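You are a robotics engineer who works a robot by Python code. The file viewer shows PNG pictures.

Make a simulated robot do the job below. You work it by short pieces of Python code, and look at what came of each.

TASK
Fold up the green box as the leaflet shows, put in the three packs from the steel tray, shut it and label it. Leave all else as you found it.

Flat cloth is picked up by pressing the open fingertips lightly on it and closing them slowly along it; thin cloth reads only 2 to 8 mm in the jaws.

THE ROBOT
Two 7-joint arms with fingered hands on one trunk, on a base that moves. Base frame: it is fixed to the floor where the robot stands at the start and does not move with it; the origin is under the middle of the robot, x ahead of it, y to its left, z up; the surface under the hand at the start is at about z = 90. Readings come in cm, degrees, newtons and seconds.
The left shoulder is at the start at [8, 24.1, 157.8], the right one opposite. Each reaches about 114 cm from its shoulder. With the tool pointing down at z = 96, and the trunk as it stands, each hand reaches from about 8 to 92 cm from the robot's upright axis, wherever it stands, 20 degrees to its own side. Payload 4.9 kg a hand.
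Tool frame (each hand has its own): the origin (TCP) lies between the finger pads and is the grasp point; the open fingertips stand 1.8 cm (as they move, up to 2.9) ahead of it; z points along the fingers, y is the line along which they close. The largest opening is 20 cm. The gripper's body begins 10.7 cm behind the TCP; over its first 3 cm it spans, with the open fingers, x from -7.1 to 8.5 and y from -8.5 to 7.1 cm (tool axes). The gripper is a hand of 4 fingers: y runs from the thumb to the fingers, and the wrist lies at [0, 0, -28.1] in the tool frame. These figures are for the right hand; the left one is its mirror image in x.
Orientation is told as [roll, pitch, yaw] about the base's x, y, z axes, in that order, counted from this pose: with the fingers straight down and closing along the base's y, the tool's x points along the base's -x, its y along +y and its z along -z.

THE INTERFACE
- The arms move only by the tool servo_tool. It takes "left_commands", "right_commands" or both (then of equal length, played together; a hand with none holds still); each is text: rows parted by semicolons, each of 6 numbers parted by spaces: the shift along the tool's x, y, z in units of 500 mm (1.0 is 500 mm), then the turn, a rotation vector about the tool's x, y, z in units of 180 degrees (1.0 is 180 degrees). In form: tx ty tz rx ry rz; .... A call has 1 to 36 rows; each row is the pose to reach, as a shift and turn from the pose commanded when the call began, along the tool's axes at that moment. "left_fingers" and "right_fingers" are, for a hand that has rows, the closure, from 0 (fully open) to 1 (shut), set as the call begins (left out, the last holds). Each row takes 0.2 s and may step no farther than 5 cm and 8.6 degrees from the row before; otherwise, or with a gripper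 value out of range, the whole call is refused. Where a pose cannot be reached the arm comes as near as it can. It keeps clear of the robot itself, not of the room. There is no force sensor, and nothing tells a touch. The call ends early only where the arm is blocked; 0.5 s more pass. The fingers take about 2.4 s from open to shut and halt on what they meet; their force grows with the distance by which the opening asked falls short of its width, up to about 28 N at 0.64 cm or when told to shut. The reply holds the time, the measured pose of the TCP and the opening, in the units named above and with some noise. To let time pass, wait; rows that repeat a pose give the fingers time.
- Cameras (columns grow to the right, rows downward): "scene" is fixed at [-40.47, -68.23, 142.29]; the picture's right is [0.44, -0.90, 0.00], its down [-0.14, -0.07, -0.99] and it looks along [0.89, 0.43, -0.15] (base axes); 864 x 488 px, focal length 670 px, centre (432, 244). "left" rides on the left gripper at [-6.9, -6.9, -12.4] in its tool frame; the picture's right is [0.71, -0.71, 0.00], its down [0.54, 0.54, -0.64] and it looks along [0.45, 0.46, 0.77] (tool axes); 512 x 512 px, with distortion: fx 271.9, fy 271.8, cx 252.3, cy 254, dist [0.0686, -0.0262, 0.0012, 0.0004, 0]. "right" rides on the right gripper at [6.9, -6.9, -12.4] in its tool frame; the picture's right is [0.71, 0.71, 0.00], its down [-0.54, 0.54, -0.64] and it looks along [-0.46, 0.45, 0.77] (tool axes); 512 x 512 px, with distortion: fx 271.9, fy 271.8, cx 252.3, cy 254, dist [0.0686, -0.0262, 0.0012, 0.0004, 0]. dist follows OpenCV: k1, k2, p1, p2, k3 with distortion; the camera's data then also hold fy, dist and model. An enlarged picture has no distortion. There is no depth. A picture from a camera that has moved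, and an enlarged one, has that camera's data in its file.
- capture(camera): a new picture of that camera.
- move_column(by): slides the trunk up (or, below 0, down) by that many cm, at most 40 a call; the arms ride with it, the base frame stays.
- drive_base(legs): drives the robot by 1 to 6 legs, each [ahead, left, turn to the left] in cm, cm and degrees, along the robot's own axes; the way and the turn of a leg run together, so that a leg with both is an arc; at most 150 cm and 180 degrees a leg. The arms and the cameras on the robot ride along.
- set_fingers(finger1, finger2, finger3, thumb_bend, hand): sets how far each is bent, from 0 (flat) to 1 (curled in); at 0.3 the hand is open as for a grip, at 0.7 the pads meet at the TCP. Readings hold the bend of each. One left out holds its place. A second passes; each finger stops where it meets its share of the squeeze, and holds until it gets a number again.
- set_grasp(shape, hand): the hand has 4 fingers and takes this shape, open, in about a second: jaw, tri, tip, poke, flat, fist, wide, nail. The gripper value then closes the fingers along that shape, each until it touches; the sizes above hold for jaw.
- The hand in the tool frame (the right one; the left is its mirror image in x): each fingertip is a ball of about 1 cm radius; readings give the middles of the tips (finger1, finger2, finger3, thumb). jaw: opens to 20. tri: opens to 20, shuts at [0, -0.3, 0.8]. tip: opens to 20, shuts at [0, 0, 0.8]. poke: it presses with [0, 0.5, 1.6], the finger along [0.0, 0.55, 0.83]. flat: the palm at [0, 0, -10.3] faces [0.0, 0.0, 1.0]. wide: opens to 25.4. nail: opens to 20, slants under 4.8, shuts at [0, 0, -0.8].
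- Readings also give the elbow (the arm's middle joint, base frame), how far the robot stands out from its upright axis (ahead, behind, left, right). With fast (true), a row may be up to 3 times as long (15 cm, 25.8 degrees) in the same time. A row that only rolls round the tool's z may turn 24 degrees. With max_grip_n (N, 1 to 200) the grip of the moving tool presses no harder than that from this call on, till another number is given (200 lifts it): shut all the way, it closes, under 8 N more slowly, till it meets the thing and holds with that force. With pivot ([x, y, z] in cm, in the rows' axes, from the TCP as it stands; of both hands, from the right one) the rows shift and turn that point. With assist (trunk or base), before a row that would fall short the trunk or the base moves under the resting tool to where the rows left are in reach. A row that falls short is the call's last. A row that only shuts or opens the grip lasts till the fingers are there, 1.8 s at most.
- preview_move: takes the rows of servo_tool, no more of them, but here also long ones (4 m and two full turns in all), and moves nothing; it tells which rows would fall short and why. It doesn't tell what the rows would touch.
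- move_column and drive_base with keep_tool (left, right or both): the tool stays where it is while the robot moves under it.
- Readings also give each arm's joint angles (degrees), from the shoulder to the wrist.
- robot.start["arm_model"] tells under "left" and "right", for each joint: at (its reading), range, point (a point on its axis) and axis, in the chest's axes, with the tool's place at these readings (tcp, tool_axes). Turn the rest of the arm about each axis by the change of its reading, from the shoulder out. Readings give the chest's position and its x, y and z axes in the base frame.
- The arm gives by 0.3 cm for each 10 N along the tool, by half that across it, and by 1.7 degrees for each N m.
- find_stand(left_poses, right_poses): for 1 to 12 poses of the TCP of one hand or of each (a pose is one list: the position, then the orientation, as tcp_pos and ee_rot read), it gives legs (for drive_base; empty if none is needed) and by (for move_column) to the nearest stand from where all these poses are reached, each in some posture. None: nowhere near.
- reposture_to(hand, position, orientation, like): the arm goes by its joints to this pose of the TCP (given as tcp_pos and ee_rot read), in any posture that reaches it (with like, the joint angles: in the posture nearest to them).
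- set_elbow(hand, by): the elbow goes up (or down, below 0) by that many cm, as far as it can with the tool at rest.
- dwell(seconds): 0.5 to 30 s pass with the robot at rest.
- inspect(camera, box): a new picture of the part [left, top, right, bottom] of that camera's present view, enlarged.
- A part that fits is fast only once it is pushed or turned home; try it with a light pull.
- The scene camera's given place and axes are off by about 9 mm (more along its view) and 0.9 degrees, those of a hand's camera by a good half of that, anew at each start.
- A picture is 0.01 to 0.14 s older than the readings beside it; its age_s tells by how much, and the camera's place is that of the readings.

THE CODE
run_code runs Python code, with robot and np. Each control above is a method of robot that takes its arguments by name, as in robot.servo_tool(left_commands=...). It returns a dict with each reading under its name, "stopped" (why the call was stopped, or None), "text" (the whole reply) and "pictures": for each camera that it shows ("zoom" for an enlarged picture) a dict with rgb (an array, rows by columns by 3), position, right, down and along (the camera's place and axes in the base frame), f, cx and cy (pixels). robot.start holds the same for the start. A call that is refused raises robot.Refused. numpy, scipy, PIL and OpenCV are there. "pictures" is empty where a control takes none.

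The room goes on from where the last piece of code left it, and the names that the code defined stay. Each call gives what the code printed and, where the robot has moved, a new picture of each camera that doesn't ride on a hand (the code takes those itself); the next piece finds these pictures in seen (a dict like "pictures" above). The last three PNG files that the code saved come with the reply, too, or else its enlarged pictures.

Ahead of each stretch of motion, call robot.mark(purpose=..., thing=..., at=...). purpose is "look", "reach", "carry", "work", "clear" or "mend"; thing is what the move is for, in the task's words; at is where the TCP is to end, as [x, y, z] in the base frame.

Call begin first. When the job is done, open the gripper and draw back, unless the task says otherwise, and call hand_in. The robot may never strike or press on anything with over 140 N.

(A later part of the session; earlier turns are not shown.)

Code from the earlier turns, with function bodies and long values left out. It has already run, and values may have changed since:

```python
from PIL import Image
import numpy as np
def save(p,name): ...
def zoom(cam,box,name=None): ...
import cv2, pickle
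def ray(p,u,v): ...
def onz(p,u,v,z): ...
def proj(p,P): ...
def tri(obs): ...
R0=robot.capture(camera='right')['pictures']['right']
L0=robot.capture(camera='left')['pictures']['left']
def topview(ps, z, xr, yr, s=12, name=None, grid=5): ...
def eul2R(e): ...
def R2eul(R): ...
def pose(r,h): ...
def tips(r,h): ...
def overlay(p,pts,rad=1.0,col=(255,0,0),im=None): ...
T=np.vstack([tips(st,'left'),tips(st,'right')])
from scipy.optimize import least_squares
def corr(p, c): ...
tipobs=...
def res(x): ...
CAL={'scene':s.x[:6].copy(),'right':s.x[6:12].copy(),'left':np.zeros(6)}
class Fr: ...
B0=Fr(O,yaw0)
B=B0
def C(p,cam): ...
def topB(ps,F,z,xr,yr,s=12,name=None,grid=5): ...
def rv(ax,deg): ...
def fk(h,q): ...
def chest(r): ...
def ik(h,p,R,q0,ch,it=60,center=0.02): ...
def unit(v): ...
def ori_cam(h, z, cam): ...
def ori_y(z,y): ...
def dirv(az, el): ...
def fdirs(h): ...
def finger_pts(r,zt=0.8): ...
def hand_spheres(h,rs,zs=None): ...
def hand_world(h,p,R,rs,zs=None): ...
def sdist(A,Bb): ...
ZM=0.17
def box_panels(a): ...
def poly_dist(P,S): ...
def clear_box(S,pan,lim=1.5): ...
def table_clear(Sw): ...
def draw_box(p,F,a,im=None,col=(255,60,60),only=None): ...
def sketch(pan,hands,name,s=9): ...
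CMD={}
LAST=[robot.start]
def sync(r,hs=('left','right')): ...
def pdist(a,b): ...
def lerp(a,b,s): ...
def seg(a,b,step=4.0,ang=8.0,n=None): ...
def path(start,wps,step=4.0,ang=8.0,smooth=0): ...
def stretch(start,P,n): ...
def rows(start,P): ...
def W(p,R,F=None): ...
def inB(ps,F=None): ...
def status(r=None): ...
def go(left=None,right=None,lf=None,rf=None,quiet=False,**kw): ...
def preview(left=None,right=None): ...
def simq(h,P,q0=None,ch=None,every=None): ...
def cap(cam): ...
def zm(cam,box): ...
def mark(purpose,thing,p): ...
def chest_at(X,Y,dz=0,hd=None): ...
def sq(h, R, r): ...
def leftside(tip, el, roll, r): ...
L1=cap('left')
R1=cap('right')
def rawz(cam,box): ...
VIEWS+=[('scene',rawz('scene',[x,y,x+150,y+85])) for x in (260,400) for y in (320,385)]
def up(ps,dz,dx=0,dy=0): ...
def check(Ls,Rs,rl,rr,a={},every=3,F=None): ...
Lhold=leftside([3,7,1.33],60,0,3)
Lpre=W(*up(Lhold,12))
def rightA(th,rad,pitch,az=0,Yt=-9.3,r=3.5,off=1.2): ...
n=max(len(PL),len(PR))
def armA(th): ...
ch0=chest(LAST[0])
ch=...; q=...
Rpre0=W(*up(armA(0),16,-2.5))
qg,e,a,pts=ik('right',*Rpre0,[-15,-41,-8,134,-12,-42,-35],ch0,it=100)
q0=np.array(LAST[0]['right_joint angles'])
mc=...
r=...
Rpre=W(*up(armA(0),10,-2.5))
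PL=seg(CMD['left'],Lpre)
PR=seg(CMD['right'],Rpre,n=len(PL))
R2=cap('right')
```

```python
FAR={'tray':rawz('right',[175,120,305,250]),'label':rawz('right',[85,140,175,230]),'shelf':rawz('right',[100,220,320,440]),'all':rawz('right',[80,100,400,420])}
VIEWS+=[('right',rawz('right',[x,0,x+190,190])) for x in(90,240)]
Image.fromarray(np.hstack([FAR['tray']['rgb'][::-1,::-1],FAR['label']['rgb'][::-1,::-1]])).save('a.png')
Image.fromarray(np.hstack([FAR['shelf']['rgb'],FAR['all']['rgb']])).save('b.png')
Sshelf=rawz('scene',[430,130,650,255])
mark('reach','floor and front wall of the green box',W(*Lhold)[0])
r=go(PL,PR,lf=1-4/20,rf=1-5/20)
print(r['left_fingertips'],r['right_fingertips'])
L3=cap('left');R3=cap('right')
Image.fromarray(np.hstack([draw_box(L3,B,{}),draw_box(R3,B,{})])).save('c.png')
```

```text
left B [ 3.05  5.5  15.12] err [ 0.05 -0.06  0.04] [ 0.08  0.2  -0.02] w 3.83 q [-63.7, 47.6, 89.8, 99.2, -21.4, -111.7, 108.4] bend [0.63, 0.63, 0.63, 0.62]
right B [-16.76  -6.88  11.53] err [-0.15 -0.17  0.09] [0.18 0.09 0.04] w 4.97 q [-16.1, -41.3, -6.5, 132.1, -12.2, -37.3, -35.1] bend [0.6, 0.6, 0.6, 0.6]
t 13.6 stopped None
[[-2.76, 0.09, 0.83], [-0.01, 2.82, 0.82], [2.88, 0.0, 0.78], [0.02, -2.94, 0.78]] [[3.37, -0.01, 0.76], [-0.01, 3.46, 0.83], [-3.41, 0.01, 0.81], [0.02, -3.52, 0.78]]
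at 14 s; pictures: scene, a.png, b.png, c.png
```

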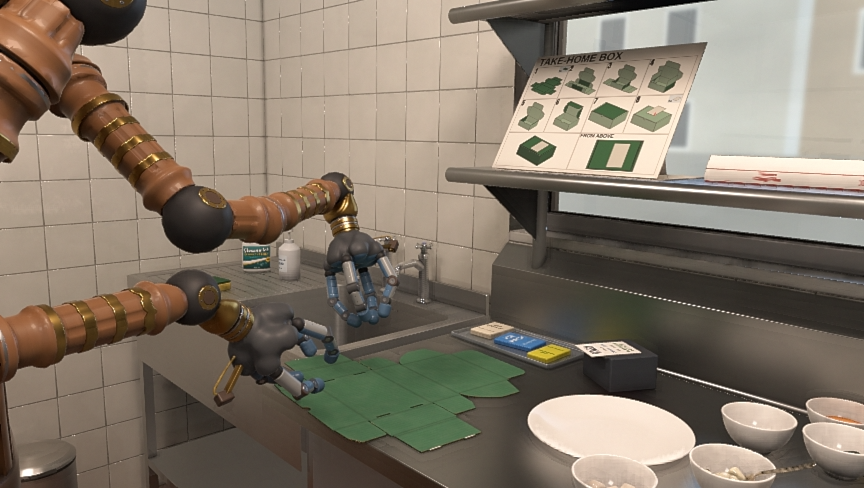

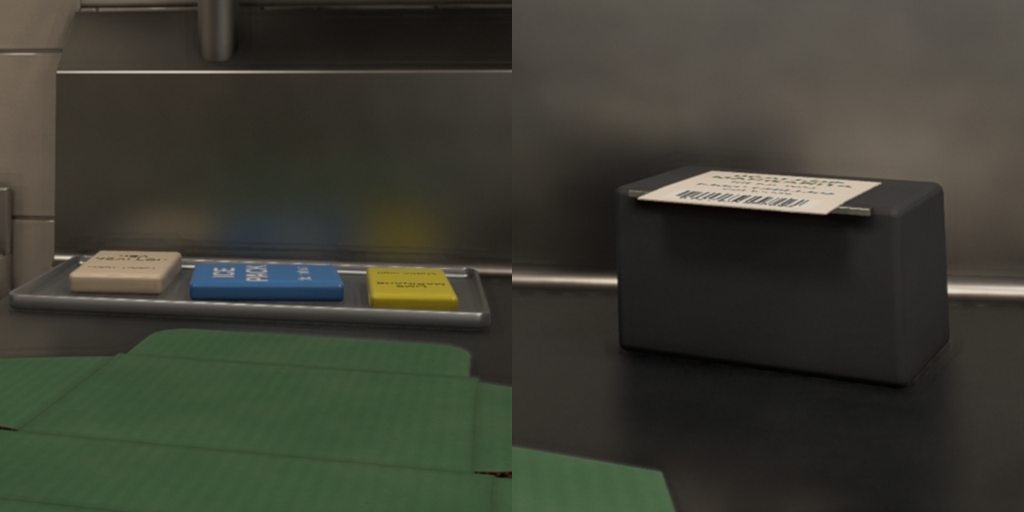

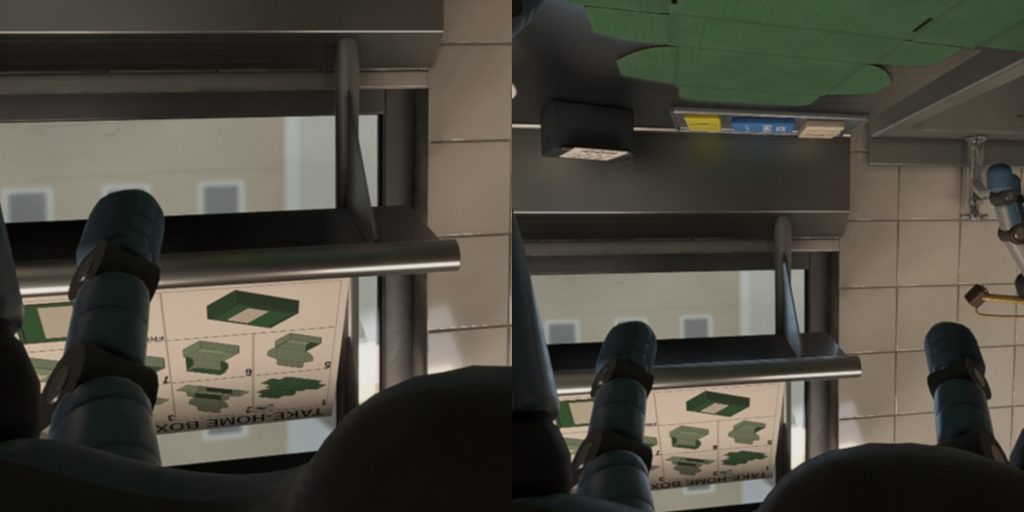

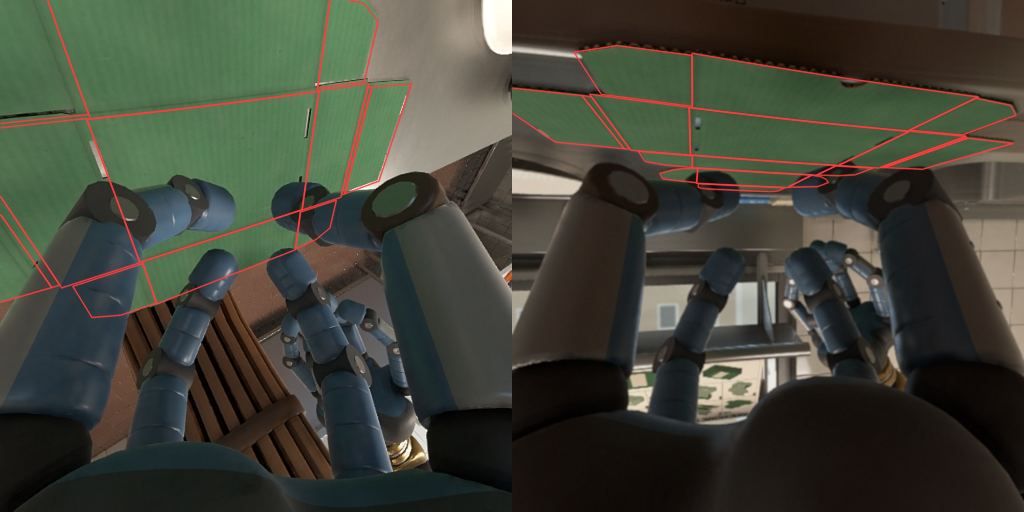

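```python
r=LAST[0]; print(B.b(r['left_elbow']),B.b(r['right_elbow']),r['chest position'])
VIEWS+=[('left',rawz('left',[270,0,470,200])),('left',rawz('left',[0,0,200,200]))]
VIEWS+=[('right',rawz('right',[x,20,x+180,200])) for x in(0,160,330)]
z=zm('scene',[190,200,440,420]); im=z['rgb'].copy(); Image.fromarray(im).save('a.png')
# edge-based calibration
half=[(-14.35,2),(-14.35,10.9),(-14.15,10.9),(-13.85,15),(-12.5,17.6),(-7.7,17.6)]
EDG=[((-14.35,2),(-14.35,10.5)),((-14.15,11.3),(-13.87,14.7)),((-13.7,15.3),(-12.65,17.3)),((-12.2,17.6),(-8,17.6)),((-6.8,19.5),(-6.52,25.8)),((-6.2,26.2),(-5.4,26.2)),((-1.8,26.2),(1.8,26.2)),((6.8,19.5),(6.52,25.8)),((8,17.6),(12.2,17.6)),((13.7,15.3),(12.65,17.3)),((20.6,16.4),(24.9,16.4)),((25.3,16.1),(27.2,10.6)),((28.6,9.65),(32.3,9.65)),((34.65,7.3),(34.65,0))]
EP=[];EN=[]
for a,b in EDG:
    for sg in(1,-1):
        a_,b_=np.array([a[0],a[1]*sg]),np.array([b[0],b[1]*sg]); n_=max(2,int(np.linalg.norm(b_-a_)/0.7))
        for t in np.linspace(0,1,n_): EP.append(np.r_[a_+(b_-a_)*t,0]); EN.append(np.r_[unit(b_-a_),0])
EP=np.array(EP);EN=np.array(EN)
from scipy.ndimage import map_coordinates,gaussian_filter
def green(p):
    f=p['rgb'].astype(float); return gaussian_filter((f[...,1]-np.maximum(f[...,0],f[...,2]))/(f.sum(2)/3+10),0.8)
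GV=[green(p) for c,p in VIEWS]
def unpack(x): return {'scene':x[:6],'right':x[6:12],'left':x[12:18]},Fr(np.r_[x[18:20],x[20]],x[21]),x[22]
x=np.r_[CAL['scene'],CAL['right'],CAL['left'],B0.O[:2],B0.O[2]+0.33,B0.yaw,1.0]
for rng in(1.0,0.5,0.3):
    cal,F,sc=unpack(x); OB=[]
    for (c,p),G in zip(VIEWS,GV):
        q=corr(p,cal[c]); Wp=F.w(EP*sc); uv=proj(q,Wp); t=proj(q,F.w(EP*sc+0.1*EN))-uv; t/=np.linalg.norm(t,axis=1)[:,None]; nn=np.c_[-t[:,1],t[:,0]]
        dep=(Wp-q['position'])@q['along']; ids=[];pts=[]
        for i in range(len(EP)):
            if dep[i]<3: continue
            m=rng*q['f']/dep[i]; ss=np.arange(-m,m,0.25); S_=uv[i]+ss[:,None]*nn[i]
            if S_.min()<2 or S_[:,0].max()>G.shape[1]-3 or S_[:,1].max()>G.shape[0]-3: continue
            g=map_coordinates(G,S_[:,::-1].T,order=1); hi,lo=max(g[0],g[-1]),min(g[0],g[-1])
            if hi<0.15 or lo>0.02 or lo<-0.2: continue
            cr=np.nonzero(np.diff(np.sign(g-(hi+lo)/2)))[0]
            if len(cr)!=1: continue
            ids.append(i);pts.append(S_[cr[0]])
        if ids: OB.append((c,p,np.array(ids),np.array(pts),nn[ids],dep[ids]/q['f']))
    def res2(x):
        cal,F,sc=unpack(x); r=[]
        for c,p,ids,pts,nn,k in OB:
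            r+=list(((proj(corr(p,cal[c]),F.w(EP[ids]*sc))-pts)*nn).sum(1)*k/0.08)
        for p,i,uv in tipobs: r+=list((proj(corr(p,cal['scene']),T[i])[0]-uv)/5)
        r+=list(x[:6]/[.6,.6,.9,.6,.6,.6])+list(x[6:12]/[.35,.35,.5,.35,.35,.35])+list(x[12:18]/[.35,.35,.5,.35,.35,.35])
        return np.array(r)
    s2=least_squares(res2,x,loss='soft_l1'); x=s2.x; print(len(s2.fun),np.median(np.abs(s2.fun)),x)
print([(c,len(i)) for c,p,i,*_ in OB]); print(np.sqrt(np.diag(np.linalg.inv(s2.jac.T@s2.jac))))
for h in('left','right'):
    for s_ in hand_world(h,*pose(r,h),2.9 if h=='left' else 3.45): overlay(corr(rawz('scene',[190,200,440,420]) if False else z,np.zeros(6)),s_[:3],s_[3],im=im)
Image.fromarray(im).save('b.png')
```

```text
[-33.37  -0.27  37.82] [-77.35 -27.85  31.63] [17.79, 29.28, 157.77]
768 0.283869536684716 [ -0.81   0.44   0.76  -0.58   0.07  -0.89  -0.31  -0.11  -0.3   -0.52  -0.36   0.01  -0.05  -1.05   0.36  -0.69   0.14   0.94  70.23  -0.23  89.95 -27.02
   1.01]
851 0.2810765674824559 [ -0.73   0.5    0.94  -0.57   0.03  -0.9   -0.29  -0.13  -0.25  -0.53  -0.38  -0.02   0.17  -1.09   0.43  -0.81   0.06   0.61  70.21  -0.26  89.96 -27.
   1.01]
837 0.2939998953372839 [ -0.74   0.49   0.97  -0.57   0.04  -0.89  -0.29  -0.13  -0.24  -0.53  -0.4   -0.02   0.17  -1.16   0.45  -0.88   0.07   0.64  70.22  -0.27  89.97 -27.02
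   1.01]
[('right', 22), ('right', 25), ('right', 13), ('right', 7), ('right', 29), ('right', 15), ('right', 15), ('left', 12), ('scene', 47), ('scene', 31), ('scene', 49), ('scene', 35), ('right', 24), ('right', 66), ('right', 4), ('right', 15), ('left', 8), ('scene', 55), ('scene', 30), ('scene', 50), ('scene', 34), ('right', 54), ('right', 41), ('left', 29), ('right', 33), ('right', 15), ('right', 45)]
[0.16 0.09 0.21 0.03 0.06 0.02 0.06 0.04 0.05 0.03 0.05 0.03 0.17 0.18 0.13 0.2  0.15 0.29 0.03 0.05 0.04 0.05 0.  ]
at 14 s; pictures: a.png, b.png
```

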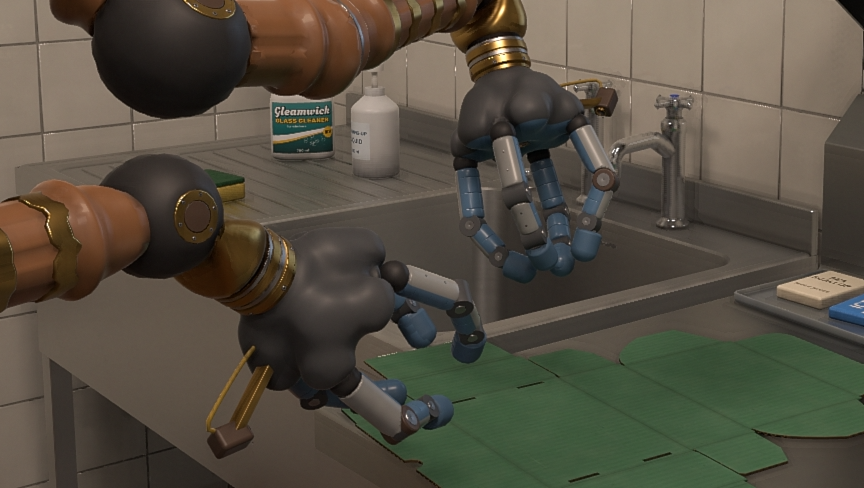

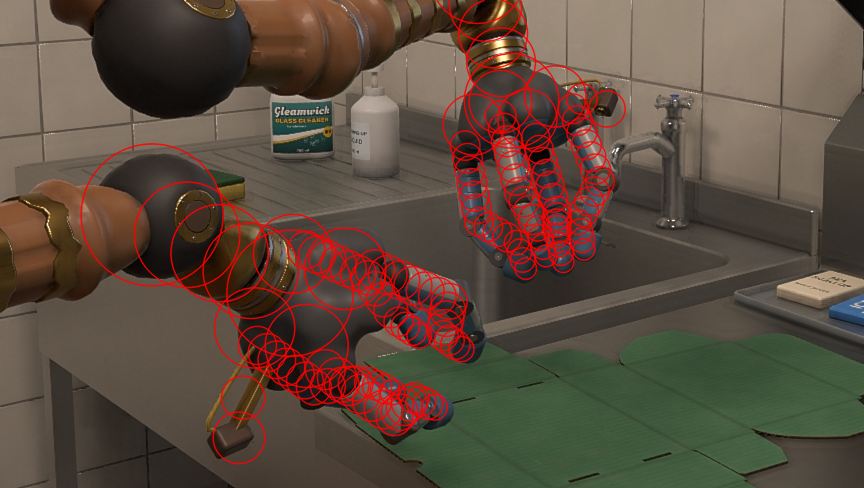

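```python
CAL,Fx,SC=unpack(x); CAL={k:v.copy() for k,v in CAL.items()}; print(SC)
B0=Fr(Fx.O-[0,0,0.33],Fx.yaw); B=B0
def toolcam(p,ps):
    q=dict(p); q['position']=ps[1].T@(p['position']-ps[0])
    for k in('right','down','along'): q[k]=ps[1].T@p[k]
    return q
def onplane(q,uv,n,d):
    r_=ray(q,*uv); n=np.array(n,float); t=(d-q['position']@n)/(r_@n); return q['position']+t*r_
qR=toolcam(cap('right'),pose(LAST[0],'right'))
for nm,uv in(('PIP',(118,193)),('DIP',(203,192)),('PIP open',(38,152)),('DIP open',(52,82))): print(nm,'f1',onplane(qR,uv,[0,1,0],-1.25))
for nm,uv in(('PIP',(388,190)),('DIP',(328,192)),('PIP open',(481,158)),('DIP open',(452,88))): print(nm,'thumb',onplane(qR,uv,[1,0,0],1.25))
for cam in('left','right'):
    z=zm(cam,[60,120,460,520-8]); im=z['rgb'].copy(); overlay(z,tips(LAST[0],cam),im=im); Image.fromarray(im).save(cam+'.png')
z=zm('scene',[260,240,410,410]); im=z['rgb'].copy(); overlay(z,np.vstack([tips(LAST[0],'left'),tips(LAST[0],'right')]),im=im); Image.fromarray(im).save('a.png')
```

```text
1.0090702100769855
PIP f1 [ 356.34   -1.25 -469.16]
DIP f1 [-7.42 -1.25 15.3 ]
PIP open f1 [ 24.38  -1.25 -33.79]
DIP open f1 [ 17.26  -1.25 -31.02]
PIP thumb [    1.25 -1113.28 -1508.21]
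DIP thumb [ 1.25 12.65 22.25]
PIP open thumb [  1.25 -24.18 -32.  ]
DIP open thumb [  1.25 -17.88 -31.24]
at 14 s; pictures: left.png, right.png, a.png
```

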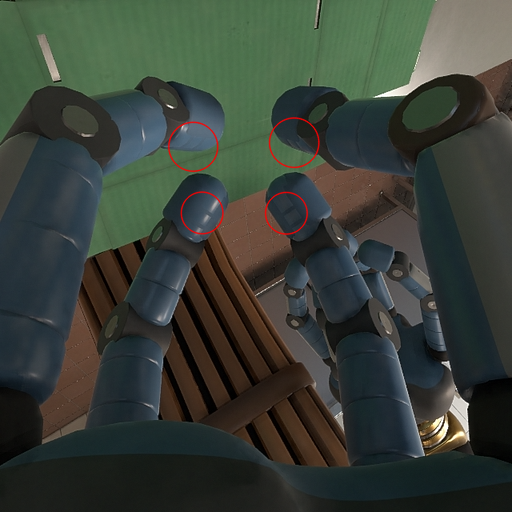

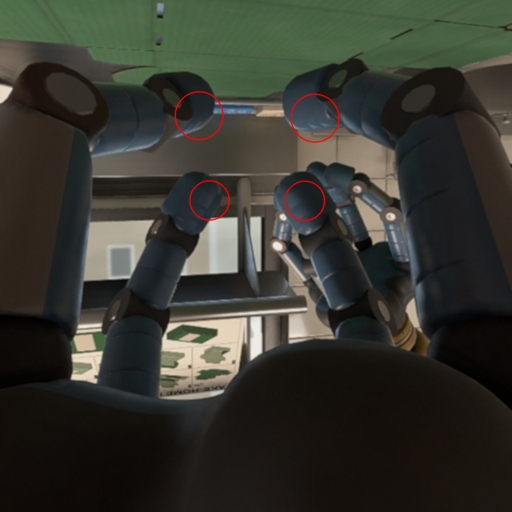

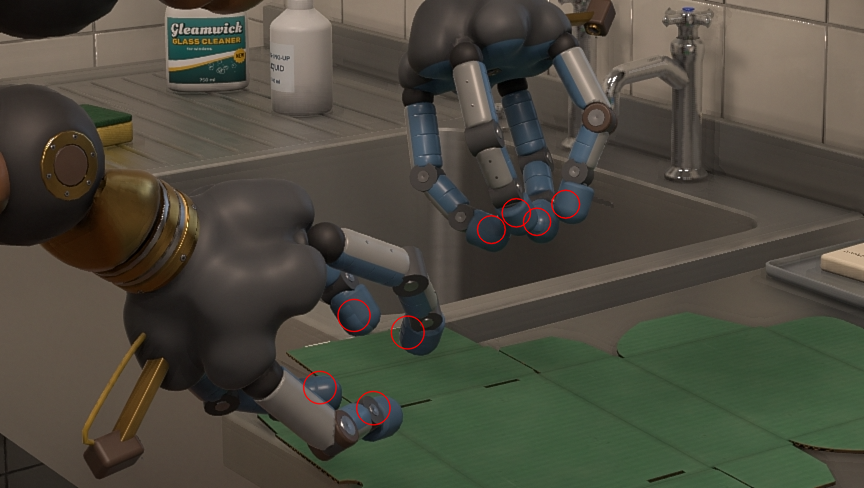

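```python
for nm,uv in(('PIP',(118,193)),('DIP',(203,192)),('PIP open',(38,152)),('DIP open',(52,82))): print(nm,'thumb',onplane(qR,uv,[1,0,0],1.25))
for nm,uv in(('PIP',(388,190)),('DIP',(328,192)),('PIP open',(481,158)),('DIP open',(452,88))): print(nm,'f1',onplane(qR,uv,[0,1,0],-1.25))
def crop(p,box,k,gain=1.0):
    im=p['rgb'][box[1]:box[3],box[0]:box[2]].astype(float)*gain
    return cv2.resize(np.clip(im,0,255).astype(np.uint8),None,fx=k,fy=k,interpolation=cv2.INTER_CUBIC)
Image.fromarray(np.hstack([crop(L1,(0,0,512,512),2,1.6)])).save('a.png')
Image.fromarray(np.hstack([crop(R1,(0,0,512,512),2,1.8)])).save('b.png')
```

```text
PIP thumb [ 1.25 -7.52 -4.93]
DIP thumb [ 1.25 -4.97 -1.39]
PIP open thumb [ 1.25 -9.44 -5.38]
DIP open thumb [  1.25 -10.83  -2.07]
PIP f1 [ 6.99 -1.25 -4.05]
DIP f1 [ 5.2  -1.25 -1.74]
PIP open f1 [ 9.06 -1.25 -5.18]
DIP open f1 [10.32 -1.25 -1.29]
at 14 s; pictures: a.png, b.png
```

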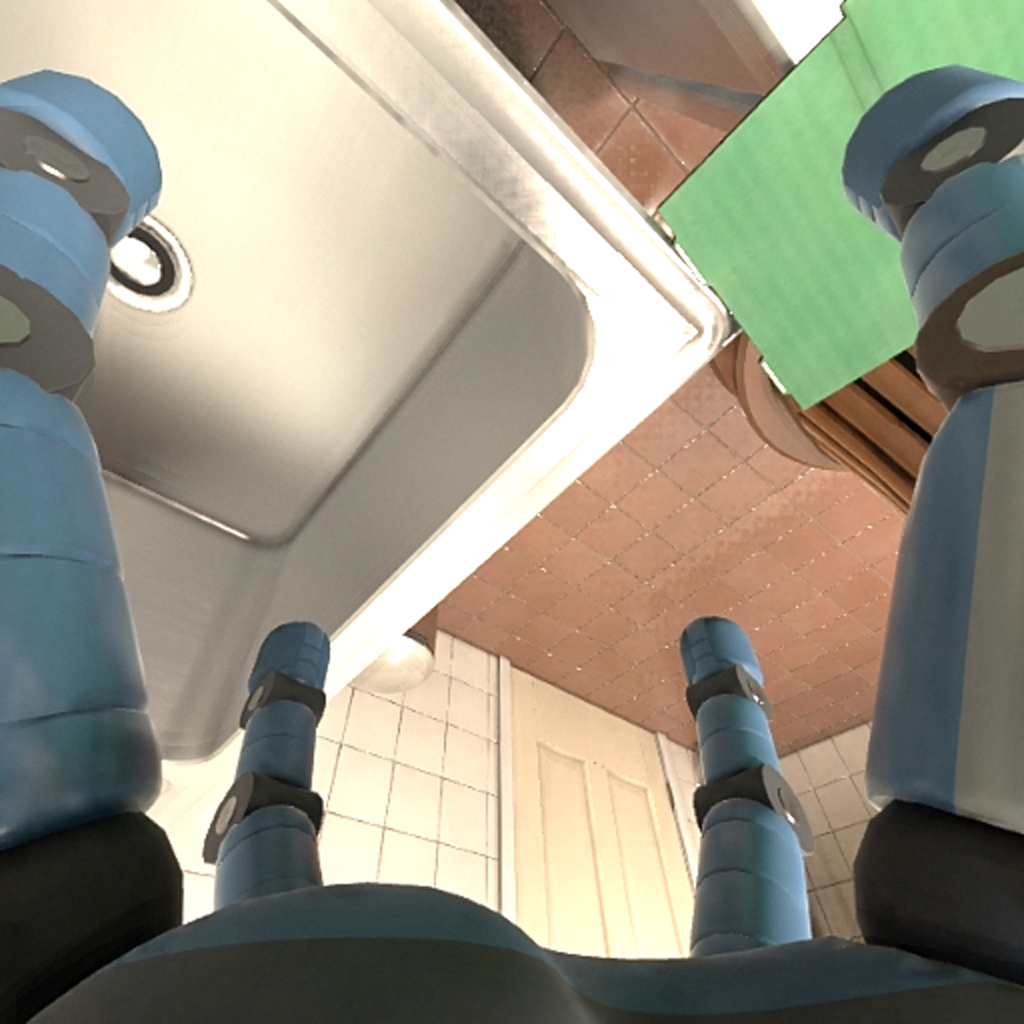

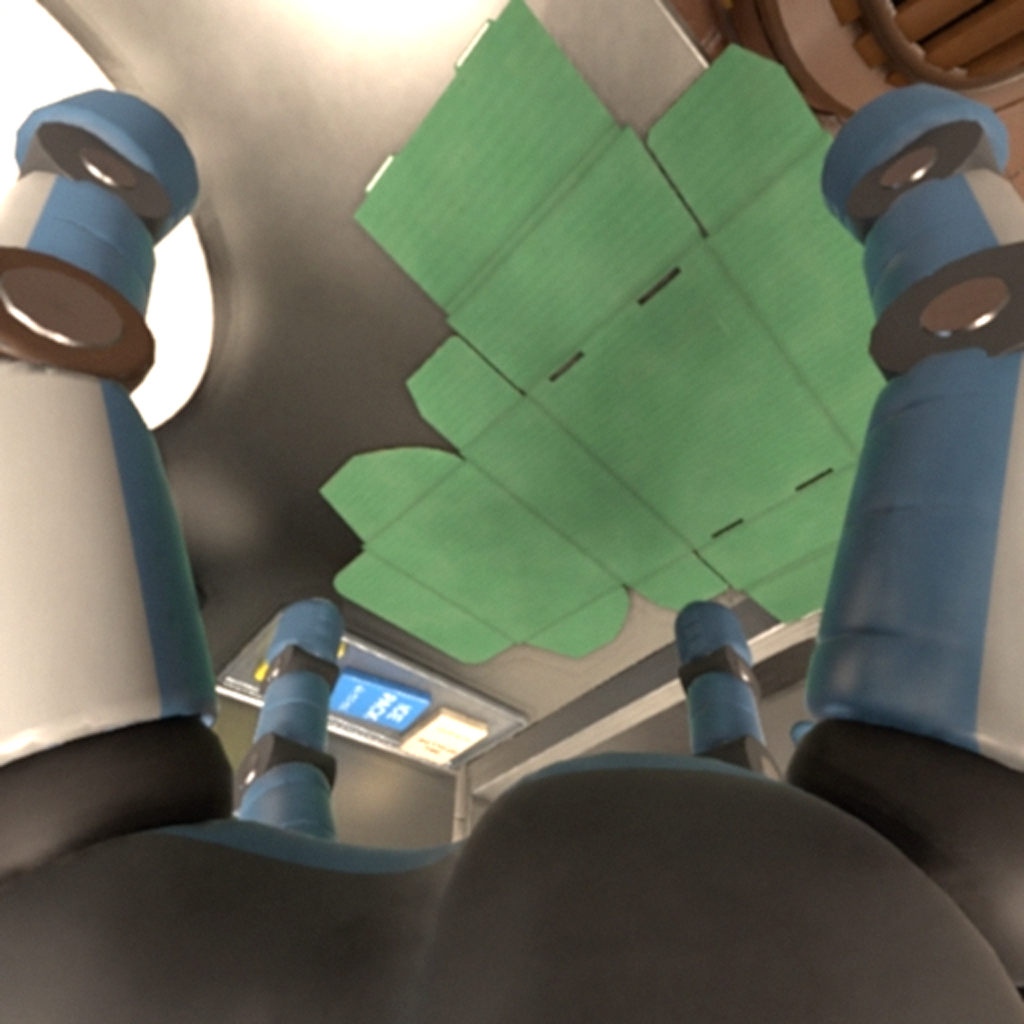

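```python
ID=(np.zeros(3),np.eye(3))
TC={'right':toolcam(R0,pose(robot.start,'right')),'left':toolcam(L0,pose(robot.start,'left'))}
FO=[('right',3,'D',(108,167)),('right',0,'D',(909,167)),('right',0,'P',(965,307)),('right',2,'P',(251,768)),('right',1,'D',(750,675)),('right',2,'D',(270,672)),('right',2,'T',(312,600)),('right',1,'T',(703,602)),
('left',3,'D',(953,150)),('left',0,'D',(57,160)),('left',2,'D',(752,690)),('left',2,'P',(787,802)),('left',1,'D',(258,697)),('left',1,'P',(226,812)),('left',2,'T',(712,617)),('left',1,'T',(298,622))]
def res3(y):
    x=y[:23]; r=list(res2(x)); cal,F,sc=unpack(x); par={'D':y[23:26],'P':y[26:29],'T':np.r_[y[29:31],0]}
    for h,i,k,uv in FO:
        dv=fdirs(h)[i]; sd=np.cross([0,0,1],dv); sd=sd*np.sign(sd@TC[h]['position'])
        P=dv*par[k][0]+[0,0,par[k][1]]+sd*par[k][2]
        r+=list((proj(corr(TC[h],cal[h]),P)[0]-(np.array(uv)/2-0.25))/1.0)
    r+=[(y[25]-1.25)/.15,(y[28]-1.3)/.15,(y[29]-10.7)/.3,(y[30]-1.6)/.3,(y[23]-10.6)/.3]
    return np.array(r)
s3=least_squares(res3,np.r_[x,10.6,-1.7,1.25,9.2,-5.3,1.3,10.7,1.6],loss='soft_l1'); y=s3.x; print(y); print(s3.fun[-37:], np.median(np.abs(s3.fun[:800])))
x=y[:23]; CAL,Fx,SC=unpack(x); CAL={k:v.copy() for k,v in CAL.items()}; B0=Fr(Fx.O-[0,0,0.33],Fx.yaw); B=B0; print(SC,B.O,B.yaw)
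for h,dat in(('right',[(3,'P',(118,193)),(3,'D',(203,192)),(0,'P',(388,190)),(0,'D',(328,192))]),('left',[(0,'P',(123,210)),(0,'D',(192,197)),(3,'P',(394,202)),(3,'D',(311,203))])):
    q=toolcam(cap(h),pose(LAST[0],h))
    for i,k,uv in dat:
        dv=fdirs(h)[i]; sd=np.cross([0,0,1],dv); sd=sd*np.sign(sd@q['position']); P=onplane(q,uv,sd,y[25] if k=='D' else y[28]); print(h,i,k,round(P@dv,2),round(P[2],2))
ims=[]
for cam in('left','right'):
    z=zm(cam,[60,120,460,512]); im=z['rgb'].copy(); overlay(z,tips(LAST[0],cam),im=im); ims.append(draw_box(z,B,{},im))
Image.fromarray(np.hstack(ims)).save('a.png')
```

```text
[ -0.86   0.39   0.74  -0.57   0.02  -0.9   -0.05  -0.08  -0.34  -0.54  -0.47  -0.07   0.07  -0.64   0.54  -0.46   0.21   0.45  70.15  -0.08  90.02 -27.
   1.01  10.85  -1.47   1.1    9.39  -5.38   1.21  12.26   3.06]
[ 2.74  0.46  5.28 -1.77 -0.15 -0.18 -0.03  0.68  0.19 -1.62  2.2  -0.65  1.47  1.52  2.59  0.74  0.01  2.37 -0.19 -0.04  2.77  1.23  0.58  1.02 -1.1  -0.56
  0.71 -2.01 -0.55  0.14  1.45 -0.99 -1.   -0.59  5.21  4.88  0.83] 0.2933721641124982
1.0110740582396214 [70.15 -0.08 89.69] -26.9970381009403
right 3 P 7.38 -4.77
right 3 D 4.69 -0.9
right 0 P 7.16 -4.3
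right 0 D 5.37 -1.84
left 0 P 6.65 -4.16
left 0 D 4.68 -0.66
left 3 P 7.13 -4.41
left 3 D 4.74 -1.34
at 14 s; pictures: a.png
```

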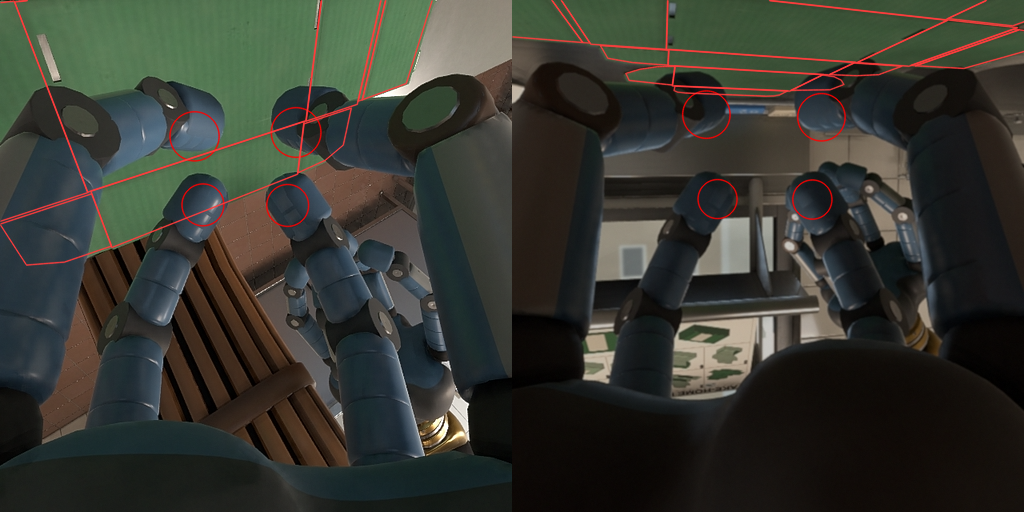

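```python
def finger_pts(r,zt=0.8):
    if r=='flat' or (not isinstance(r,str) and r<0): return np.array([[5.5,-11],[5.6,-4.3],[5.7,-0.5],[5.7,1.9]])
    b=np.array([5.5,-11.]); t=np.array([r,zt]); ph=np.radians(np.interp(r,[1,3.45,11,14],[-45,-35,4,20])); d=t-2.55*np.array([np.sin(ph),np.cos(ph)])
    v=d-b; L=np.linalg.norm(v); l1,l2=6.8,4.05; L=min(L,l1+l2-1e-3)
    a=(l1*l1-l2*l2+L*L)/(2*L); hh=np.sqrt(max(l1*l1-a*a,0)); u=unit(v); n=np.array([u[1],-u[0]])
    return np.array([b,b+a*u+hh*n,d,t])
print(finger_pts(3.45),finger_pts(11),finger_pts(1))
_bp=box_panels
def box_panels(a): return {k:v*[1.01,1.01,1.01] for k,v in _bp(a).items()}
HX=7.15*1.01
def rightA(th,rad,pitch,az=0,Yt=-9.3,r=3.45,off=1.2):
    R=ori_cam('right',dirv(az,pitch),dirv(az,pitch+90))
    t=np.radians(th); tip=np.array([-HX,Yt,ZM])+rad*np.array([-np.cos(t),0,np.sin(t)])+off*np.array([-np.sin(t),0,-np.cos(t)])
    return tip-R[:,2]*0.8-(dirv(az,pitch+90)+dirv(az-90,0))*r/2**.5,R
def armA(th):
    rad=np.interp(th,[0,10,20,35,130],[6.9,6.85,6.6,5.9,5.6]); pi=np.interp(th,[0,30,60,90,130],[38,44,60,76,86]); az=np.interp(th,[0,30,90],[12,12,0])
    return rightA(th,rad,pi,az)
Lhold=leftside([4,7,1.25],60,0,2.9)
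for th in(0,8,16,30,60,90,120,130):
    print(th,end=' '); check([W(*Lhold)],[W(*armA(th))],2.9,3.45,{'f':th})
PL=seg(CMD['left'],W(*up(Lhold,1.0)),step=3)+seg(W(*up(Lhold,1.0)),W(*Lhold),step=0.5)
PR=seg(CMD['right'],W(*up(armA(0),-0.6,-2.0)),n=len(PL))
check(PL,PR,2.9,3.45,every=1)
```

```text
[[  5.5  -11.  ]
 [  7.41  -4.47]
 [  4.91  -1.29]
 [  3.45   0.8 ]] [[  5.5  -11.  ]
 [  9.67  -5.63]
 [ 10.82  -1.74]
 [ 11.     0.8 ]] [[  5.5  -11.  ]
 [  5.29  -4.2 ]
 [  2.8   -1.  ]
 [  1.     0.8 ]]
0 0 hh 12.0 tabL 0.2 tabR 0.8 L {'base': -0.1, 'back': 0.4} R {'front': -0.2, 'efR': 0.3}
8 0 hh 11.7 tabL 0.2 tabR 0.8 L {'base': -0.1, 'back': 0.4} R {'front': -0.1, 'efR': 0.4}
16 0 hh 11.3 tabL 0.2 tabR 0.8 L {'base': -0.1, 'back': 0.4} R {'front': -0.1, 'efR': 0.4}
30 0 hh 10.1 tabL 0.2 tabR 1.3 L {'base': -0.1, 'back': 0.4} R {'front': 0.0, 'efR': 0.4}
60 0 hh 6.4 tabL 0.2 tabR 3.6 L {'base': -0.1, 'back': 0.4} R {'front': 0.1, 'efR': 0.7}
90 0 hh 3.7 tabL 0.2 tabR 4.9 L {'base': -0.1, 'back': 0.4} R {'front': 0.0, 'efR': 0.9}
120 0 hh 3.5 tabL 0.2 tabR 4.6 L {'base': -0.1, 'back': 0.4} R {'front': 0.0, 'efR': 0.9}
130 0 hh 3.8 tabL 0.2 tabR 4.2 L {'base': -0.1, 'front': 0.8, 'back': 0.4, 'efL': 0.4} R {'front': 0.0, 'efR': 0.9}
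0 hh 14.3 tabL 9.9 tabR 7.8 L {} R {}
1 hh 14.1 tabL 7.0 tabR 6.2 L {} R {}
2 hh 13.9 tabL 4.1 tabR 4.7 L {} R {}
3 hh 13.8 tabL 1.2 tabR 3.5 L {'base': 0.9, 'back': 1.2} R {}
4 hh 13.9 tabL 0.8 tabR 2.9 L {'base': 0.4, 'back': 0.8} R {'front': 0.6, 'efR': 1.4}
5 hh 14.0 tabL 0.2 tabR 1.3 L {'base': -0.1, 'back': 0.4} R {'front': 0.9}
at 14 s; pictures: none, as the robot has not moved
```

```python
mark('reach','floor and front wall of the green box',W(*Lhold)[0])
PR=path(CMD['right'],[W(*up(armA(0),2.0,-2.6)),W(*up(armA(0),-0.6,-2.0))],step=2.2)
r=go(PL,PR)
print(B.b(tips(r,'left')),B.b(tips(r,'right')))
def shot(name='a.png',a=None,box=(230,230,530,460),F=None):
    z=zm('scene',box); Image.fromarray(draw_box(z,F or B,a) if a is not None else z['rgb']).save(name); return z
def hands(name='b.png',a=None,F=None,gain=1.2):
    ps=[cap('left'),cap('right')]; ims=[]
    for p in ps:
        im=np.clip(p['rgb']*float(gain),0,255).astype(np.uint8)
        ims.append(draw_box(p,F or B,a,im) if a is not None else im)
    Image.fromarray(np.hstack(ims)).save(name); return ps
shot(a={}); hands(a={});
```

```text
left B [3.89 5.65 3.16] err [-0.11  0.02  0.19] [ 0.28 -0.03  0.23] w 3.95 q [-60.0, 43.1, 93.0, 84.0, -17.1, -97.7, 106.9] bend [0.63, 0.63, 0.62, 0.62]
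right B [-15.74  -6.78   0.86] err [ 0.03 -0.05  0.07] [0.02 0.07 0.25] w 5.03 q [-9.6, -36.3, -9.8, 115.3, -17.8, -28.2, -30.2] bend [0.6, 0.6, 0.6, 0.6]
t 15.4 stopped None
[[5.92 6.96 1.58]
 [1.75 6.92 1.59]
 [1.82 3.45 3.58]
 [5.97 3.38 3.41]] [[-17.1   -4.64  -1.49]
 [-14.17  -3.92   2.26]
 [-13.12  -8.67   2.34]
 [-16.13  -9.4   -1.6 ]]
at 15 s; pictures: scene, a.png, b.png
```

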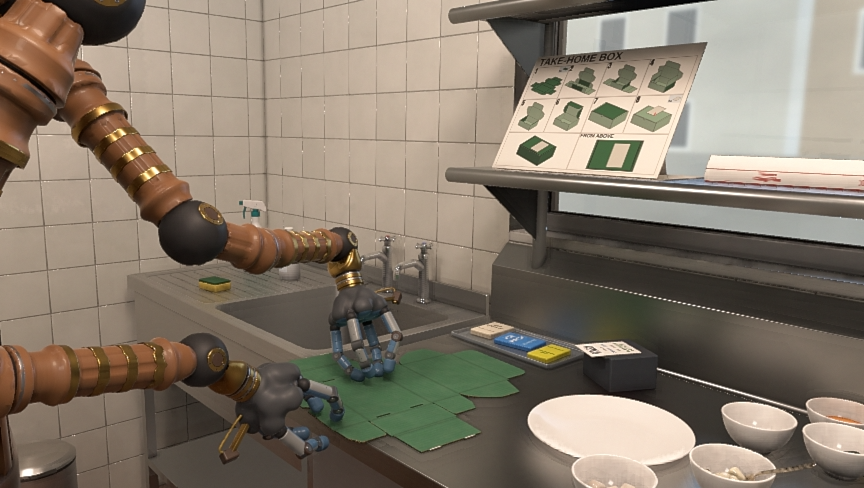

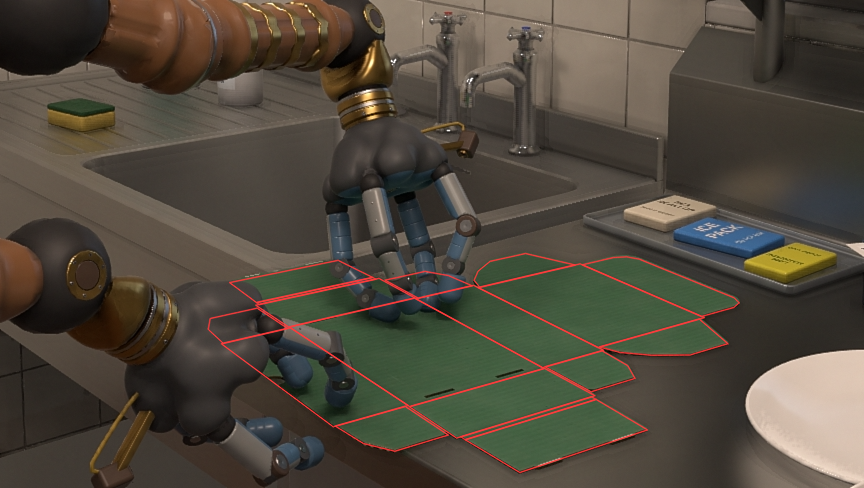

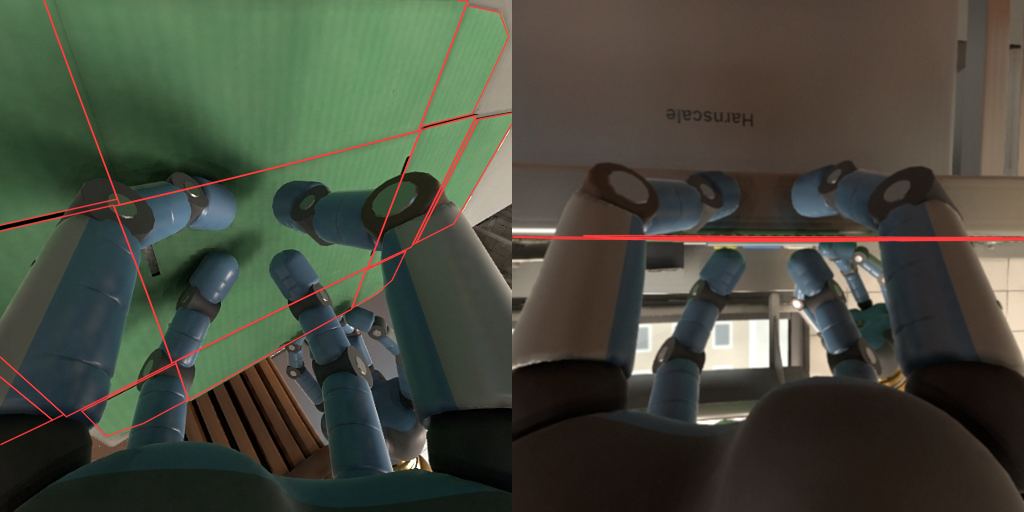

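```python
_hs=hand_spheres
def hand_spheres(h,rs,zs=None):
    S=_hs(h,rs,zs); S[S[:,3]==1.0,3]=1.25; S[S[:,3]==1.15,3]=1.27; return S
def armA(th):
    rad=np.interp(th,[0,10,20,35,130],[6.9,6.85,6.6,5.9,5.6]); pi=np.interp(th,[0,30,60,90,130],[38,44,60,76,86]); az=np.interp(th,[0,30,90],[12,12,0])
    return rightA(th,rad,pi,az,off=1.42)
PR=[W(*up(armA(0),-0.35,-0.9)),W(*up(armA(0),-0.2,0))]+[W(*armA(t)) for t in [5,11,18,26,34,42,50,58,66,74,82,90,97,103,108,111]]
print([np.round(pdist(a,b),1) for a,b in zip([CMD['right']]+PR,PR)]); simq('right',PR,every=4); preview(right=PR)
mark('work','front wall of the green box',PR[-1][0])
r=go(right=PR)
shot(a={'f':111}); hands(a={'f':111});
```

```text
[array([1.1, 0. ]), array([0.9, 0. ]), array([0.8, 1. ]), array([0.7, 1.2]), array([0.8, 1.4]), array([0.9, 1.6]), array([0.9, 3. ]), array([0.9, 4.6]), array([0.9, 4.6]), array([0.9, 4.6]), array([0.9, 4.6]), array([1. , 4.6]), array([1. , 4.6]), array([1. , 4.6]), array([0.7, 1.7]), array([0.6, 1.5]), array([0.5, 1.2]), array([0.3, 0.7])]
  right 0 [-10. -34.  -9. 114. -17. -29. -30.] 0.0 0.0 elbow [-74. -25.  29.]
  right 4 [-12. -32.  -8. 119. -14. -39. -32.] 0.0 0.0 elbow [-72. -25.  28.]
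  right 8 [-10. -23. -11. 123. -12. -66. -32.] 0.0 0.0 elbow [-66. -23.  25.]
  right 12 [ -8.  -7. -12. 117.  -7. -93. -28.] 0.0 0.0 elbow [-54. -21.  23.]
  right 16 [  -6.    2.  -12.  109.   -3. -102.  -27.] 0.0 0.0 elbow [-47. -20.  24.]
  right 17 [  -6.    3.  -12.  108.   -2. -103.  -27.] 0.0 0.0 elbow [-46. -20.  24.]
every row is in reach
right fingertips at the last pose, as now bent (base frame): [[62.4, -1.2, 95.7], [66.7, -3.3, 96.5], [64.4, -7.7, 96.5], [60.1, -5.5, 95.7]]
left B [4.06 5.51 3.54] err [ 0.06 -0.12  0.57] [ 0.12 -0.56  0.21] w 3.88 q [-60.3, 43.2, 93.1, 84.6, -16.8, -97.8, 106.7] bend [0.62, 0.62, 0.62, 0.62]
right B [-4.42 -7.15  7.29] err [-0.19 -0.29  0.16] [-0.09  0.2   0.01] w 5.09 q [-6.8, 1.9, -11.6, 110.0, -2.6, -103.6, -26.9] bend [0.59, 0.6, 0.6, 0.6]
t 19.5 stopped None
at 20 s; pictures: scene, a.png, b.png
```

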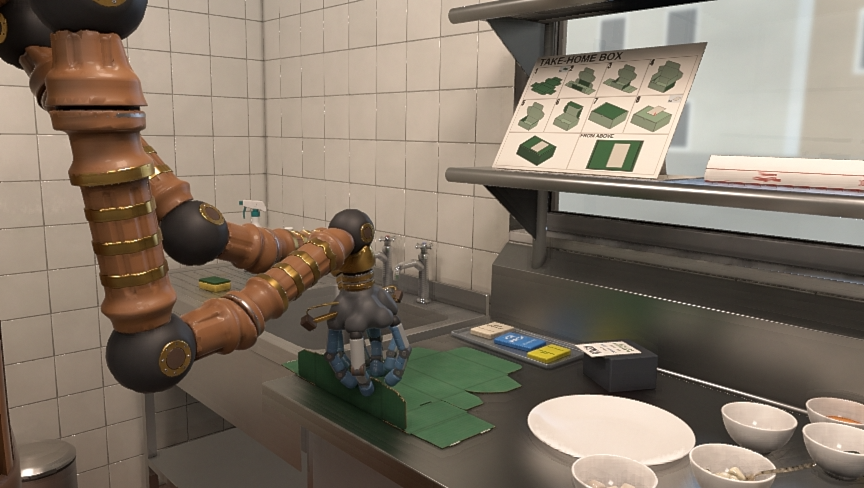

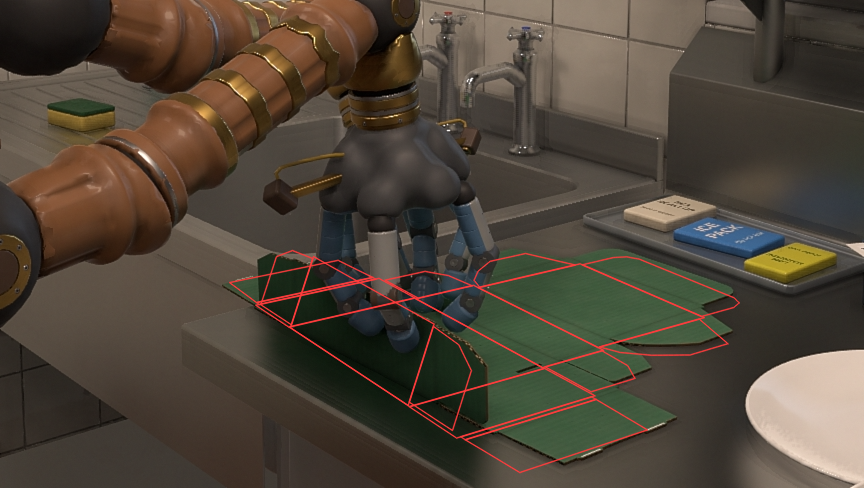

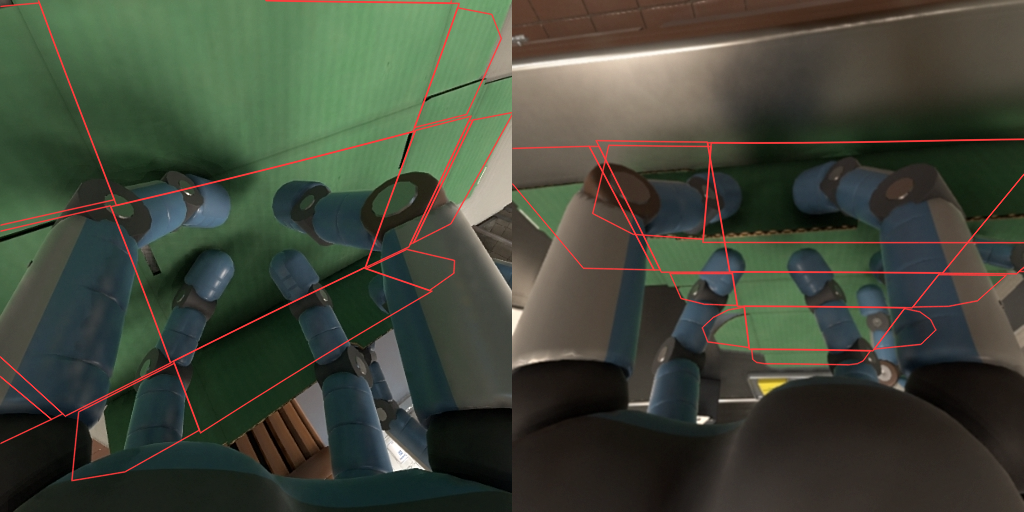

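```python
r=LAST[0]; print(r['chest position'],r['chest axes']); print(B.b(tips(r,'left')),B.b(tips(r,'right')))
Z1=shot('a.png',box=(270,335,530,460)); Z2=shot('b.png',box=(350,370,500,455)); ps=hands('c.png',gain=1.8)
```

```text
[18.01, 29.1, 157.89] [[0.8952, -0.4457, -0.0027], [0.4457, 0.8952, 0.0011], [0.002, -0.0022, 1.0]]
[[6.11 6.94 1.63]
 [2.02 7.02 1.79]
 [1.98 3.31 3.94]
 [6.13 3.23 3.82]] [[-6.95 -4.66  6.07]
 [-1.9  -4.68  6.83]
 [-1.83 -9.56  6.88]
 [-6.71 -9.54  6.13]]
at 20 s; pictures: a.png, b.png, c.png
```

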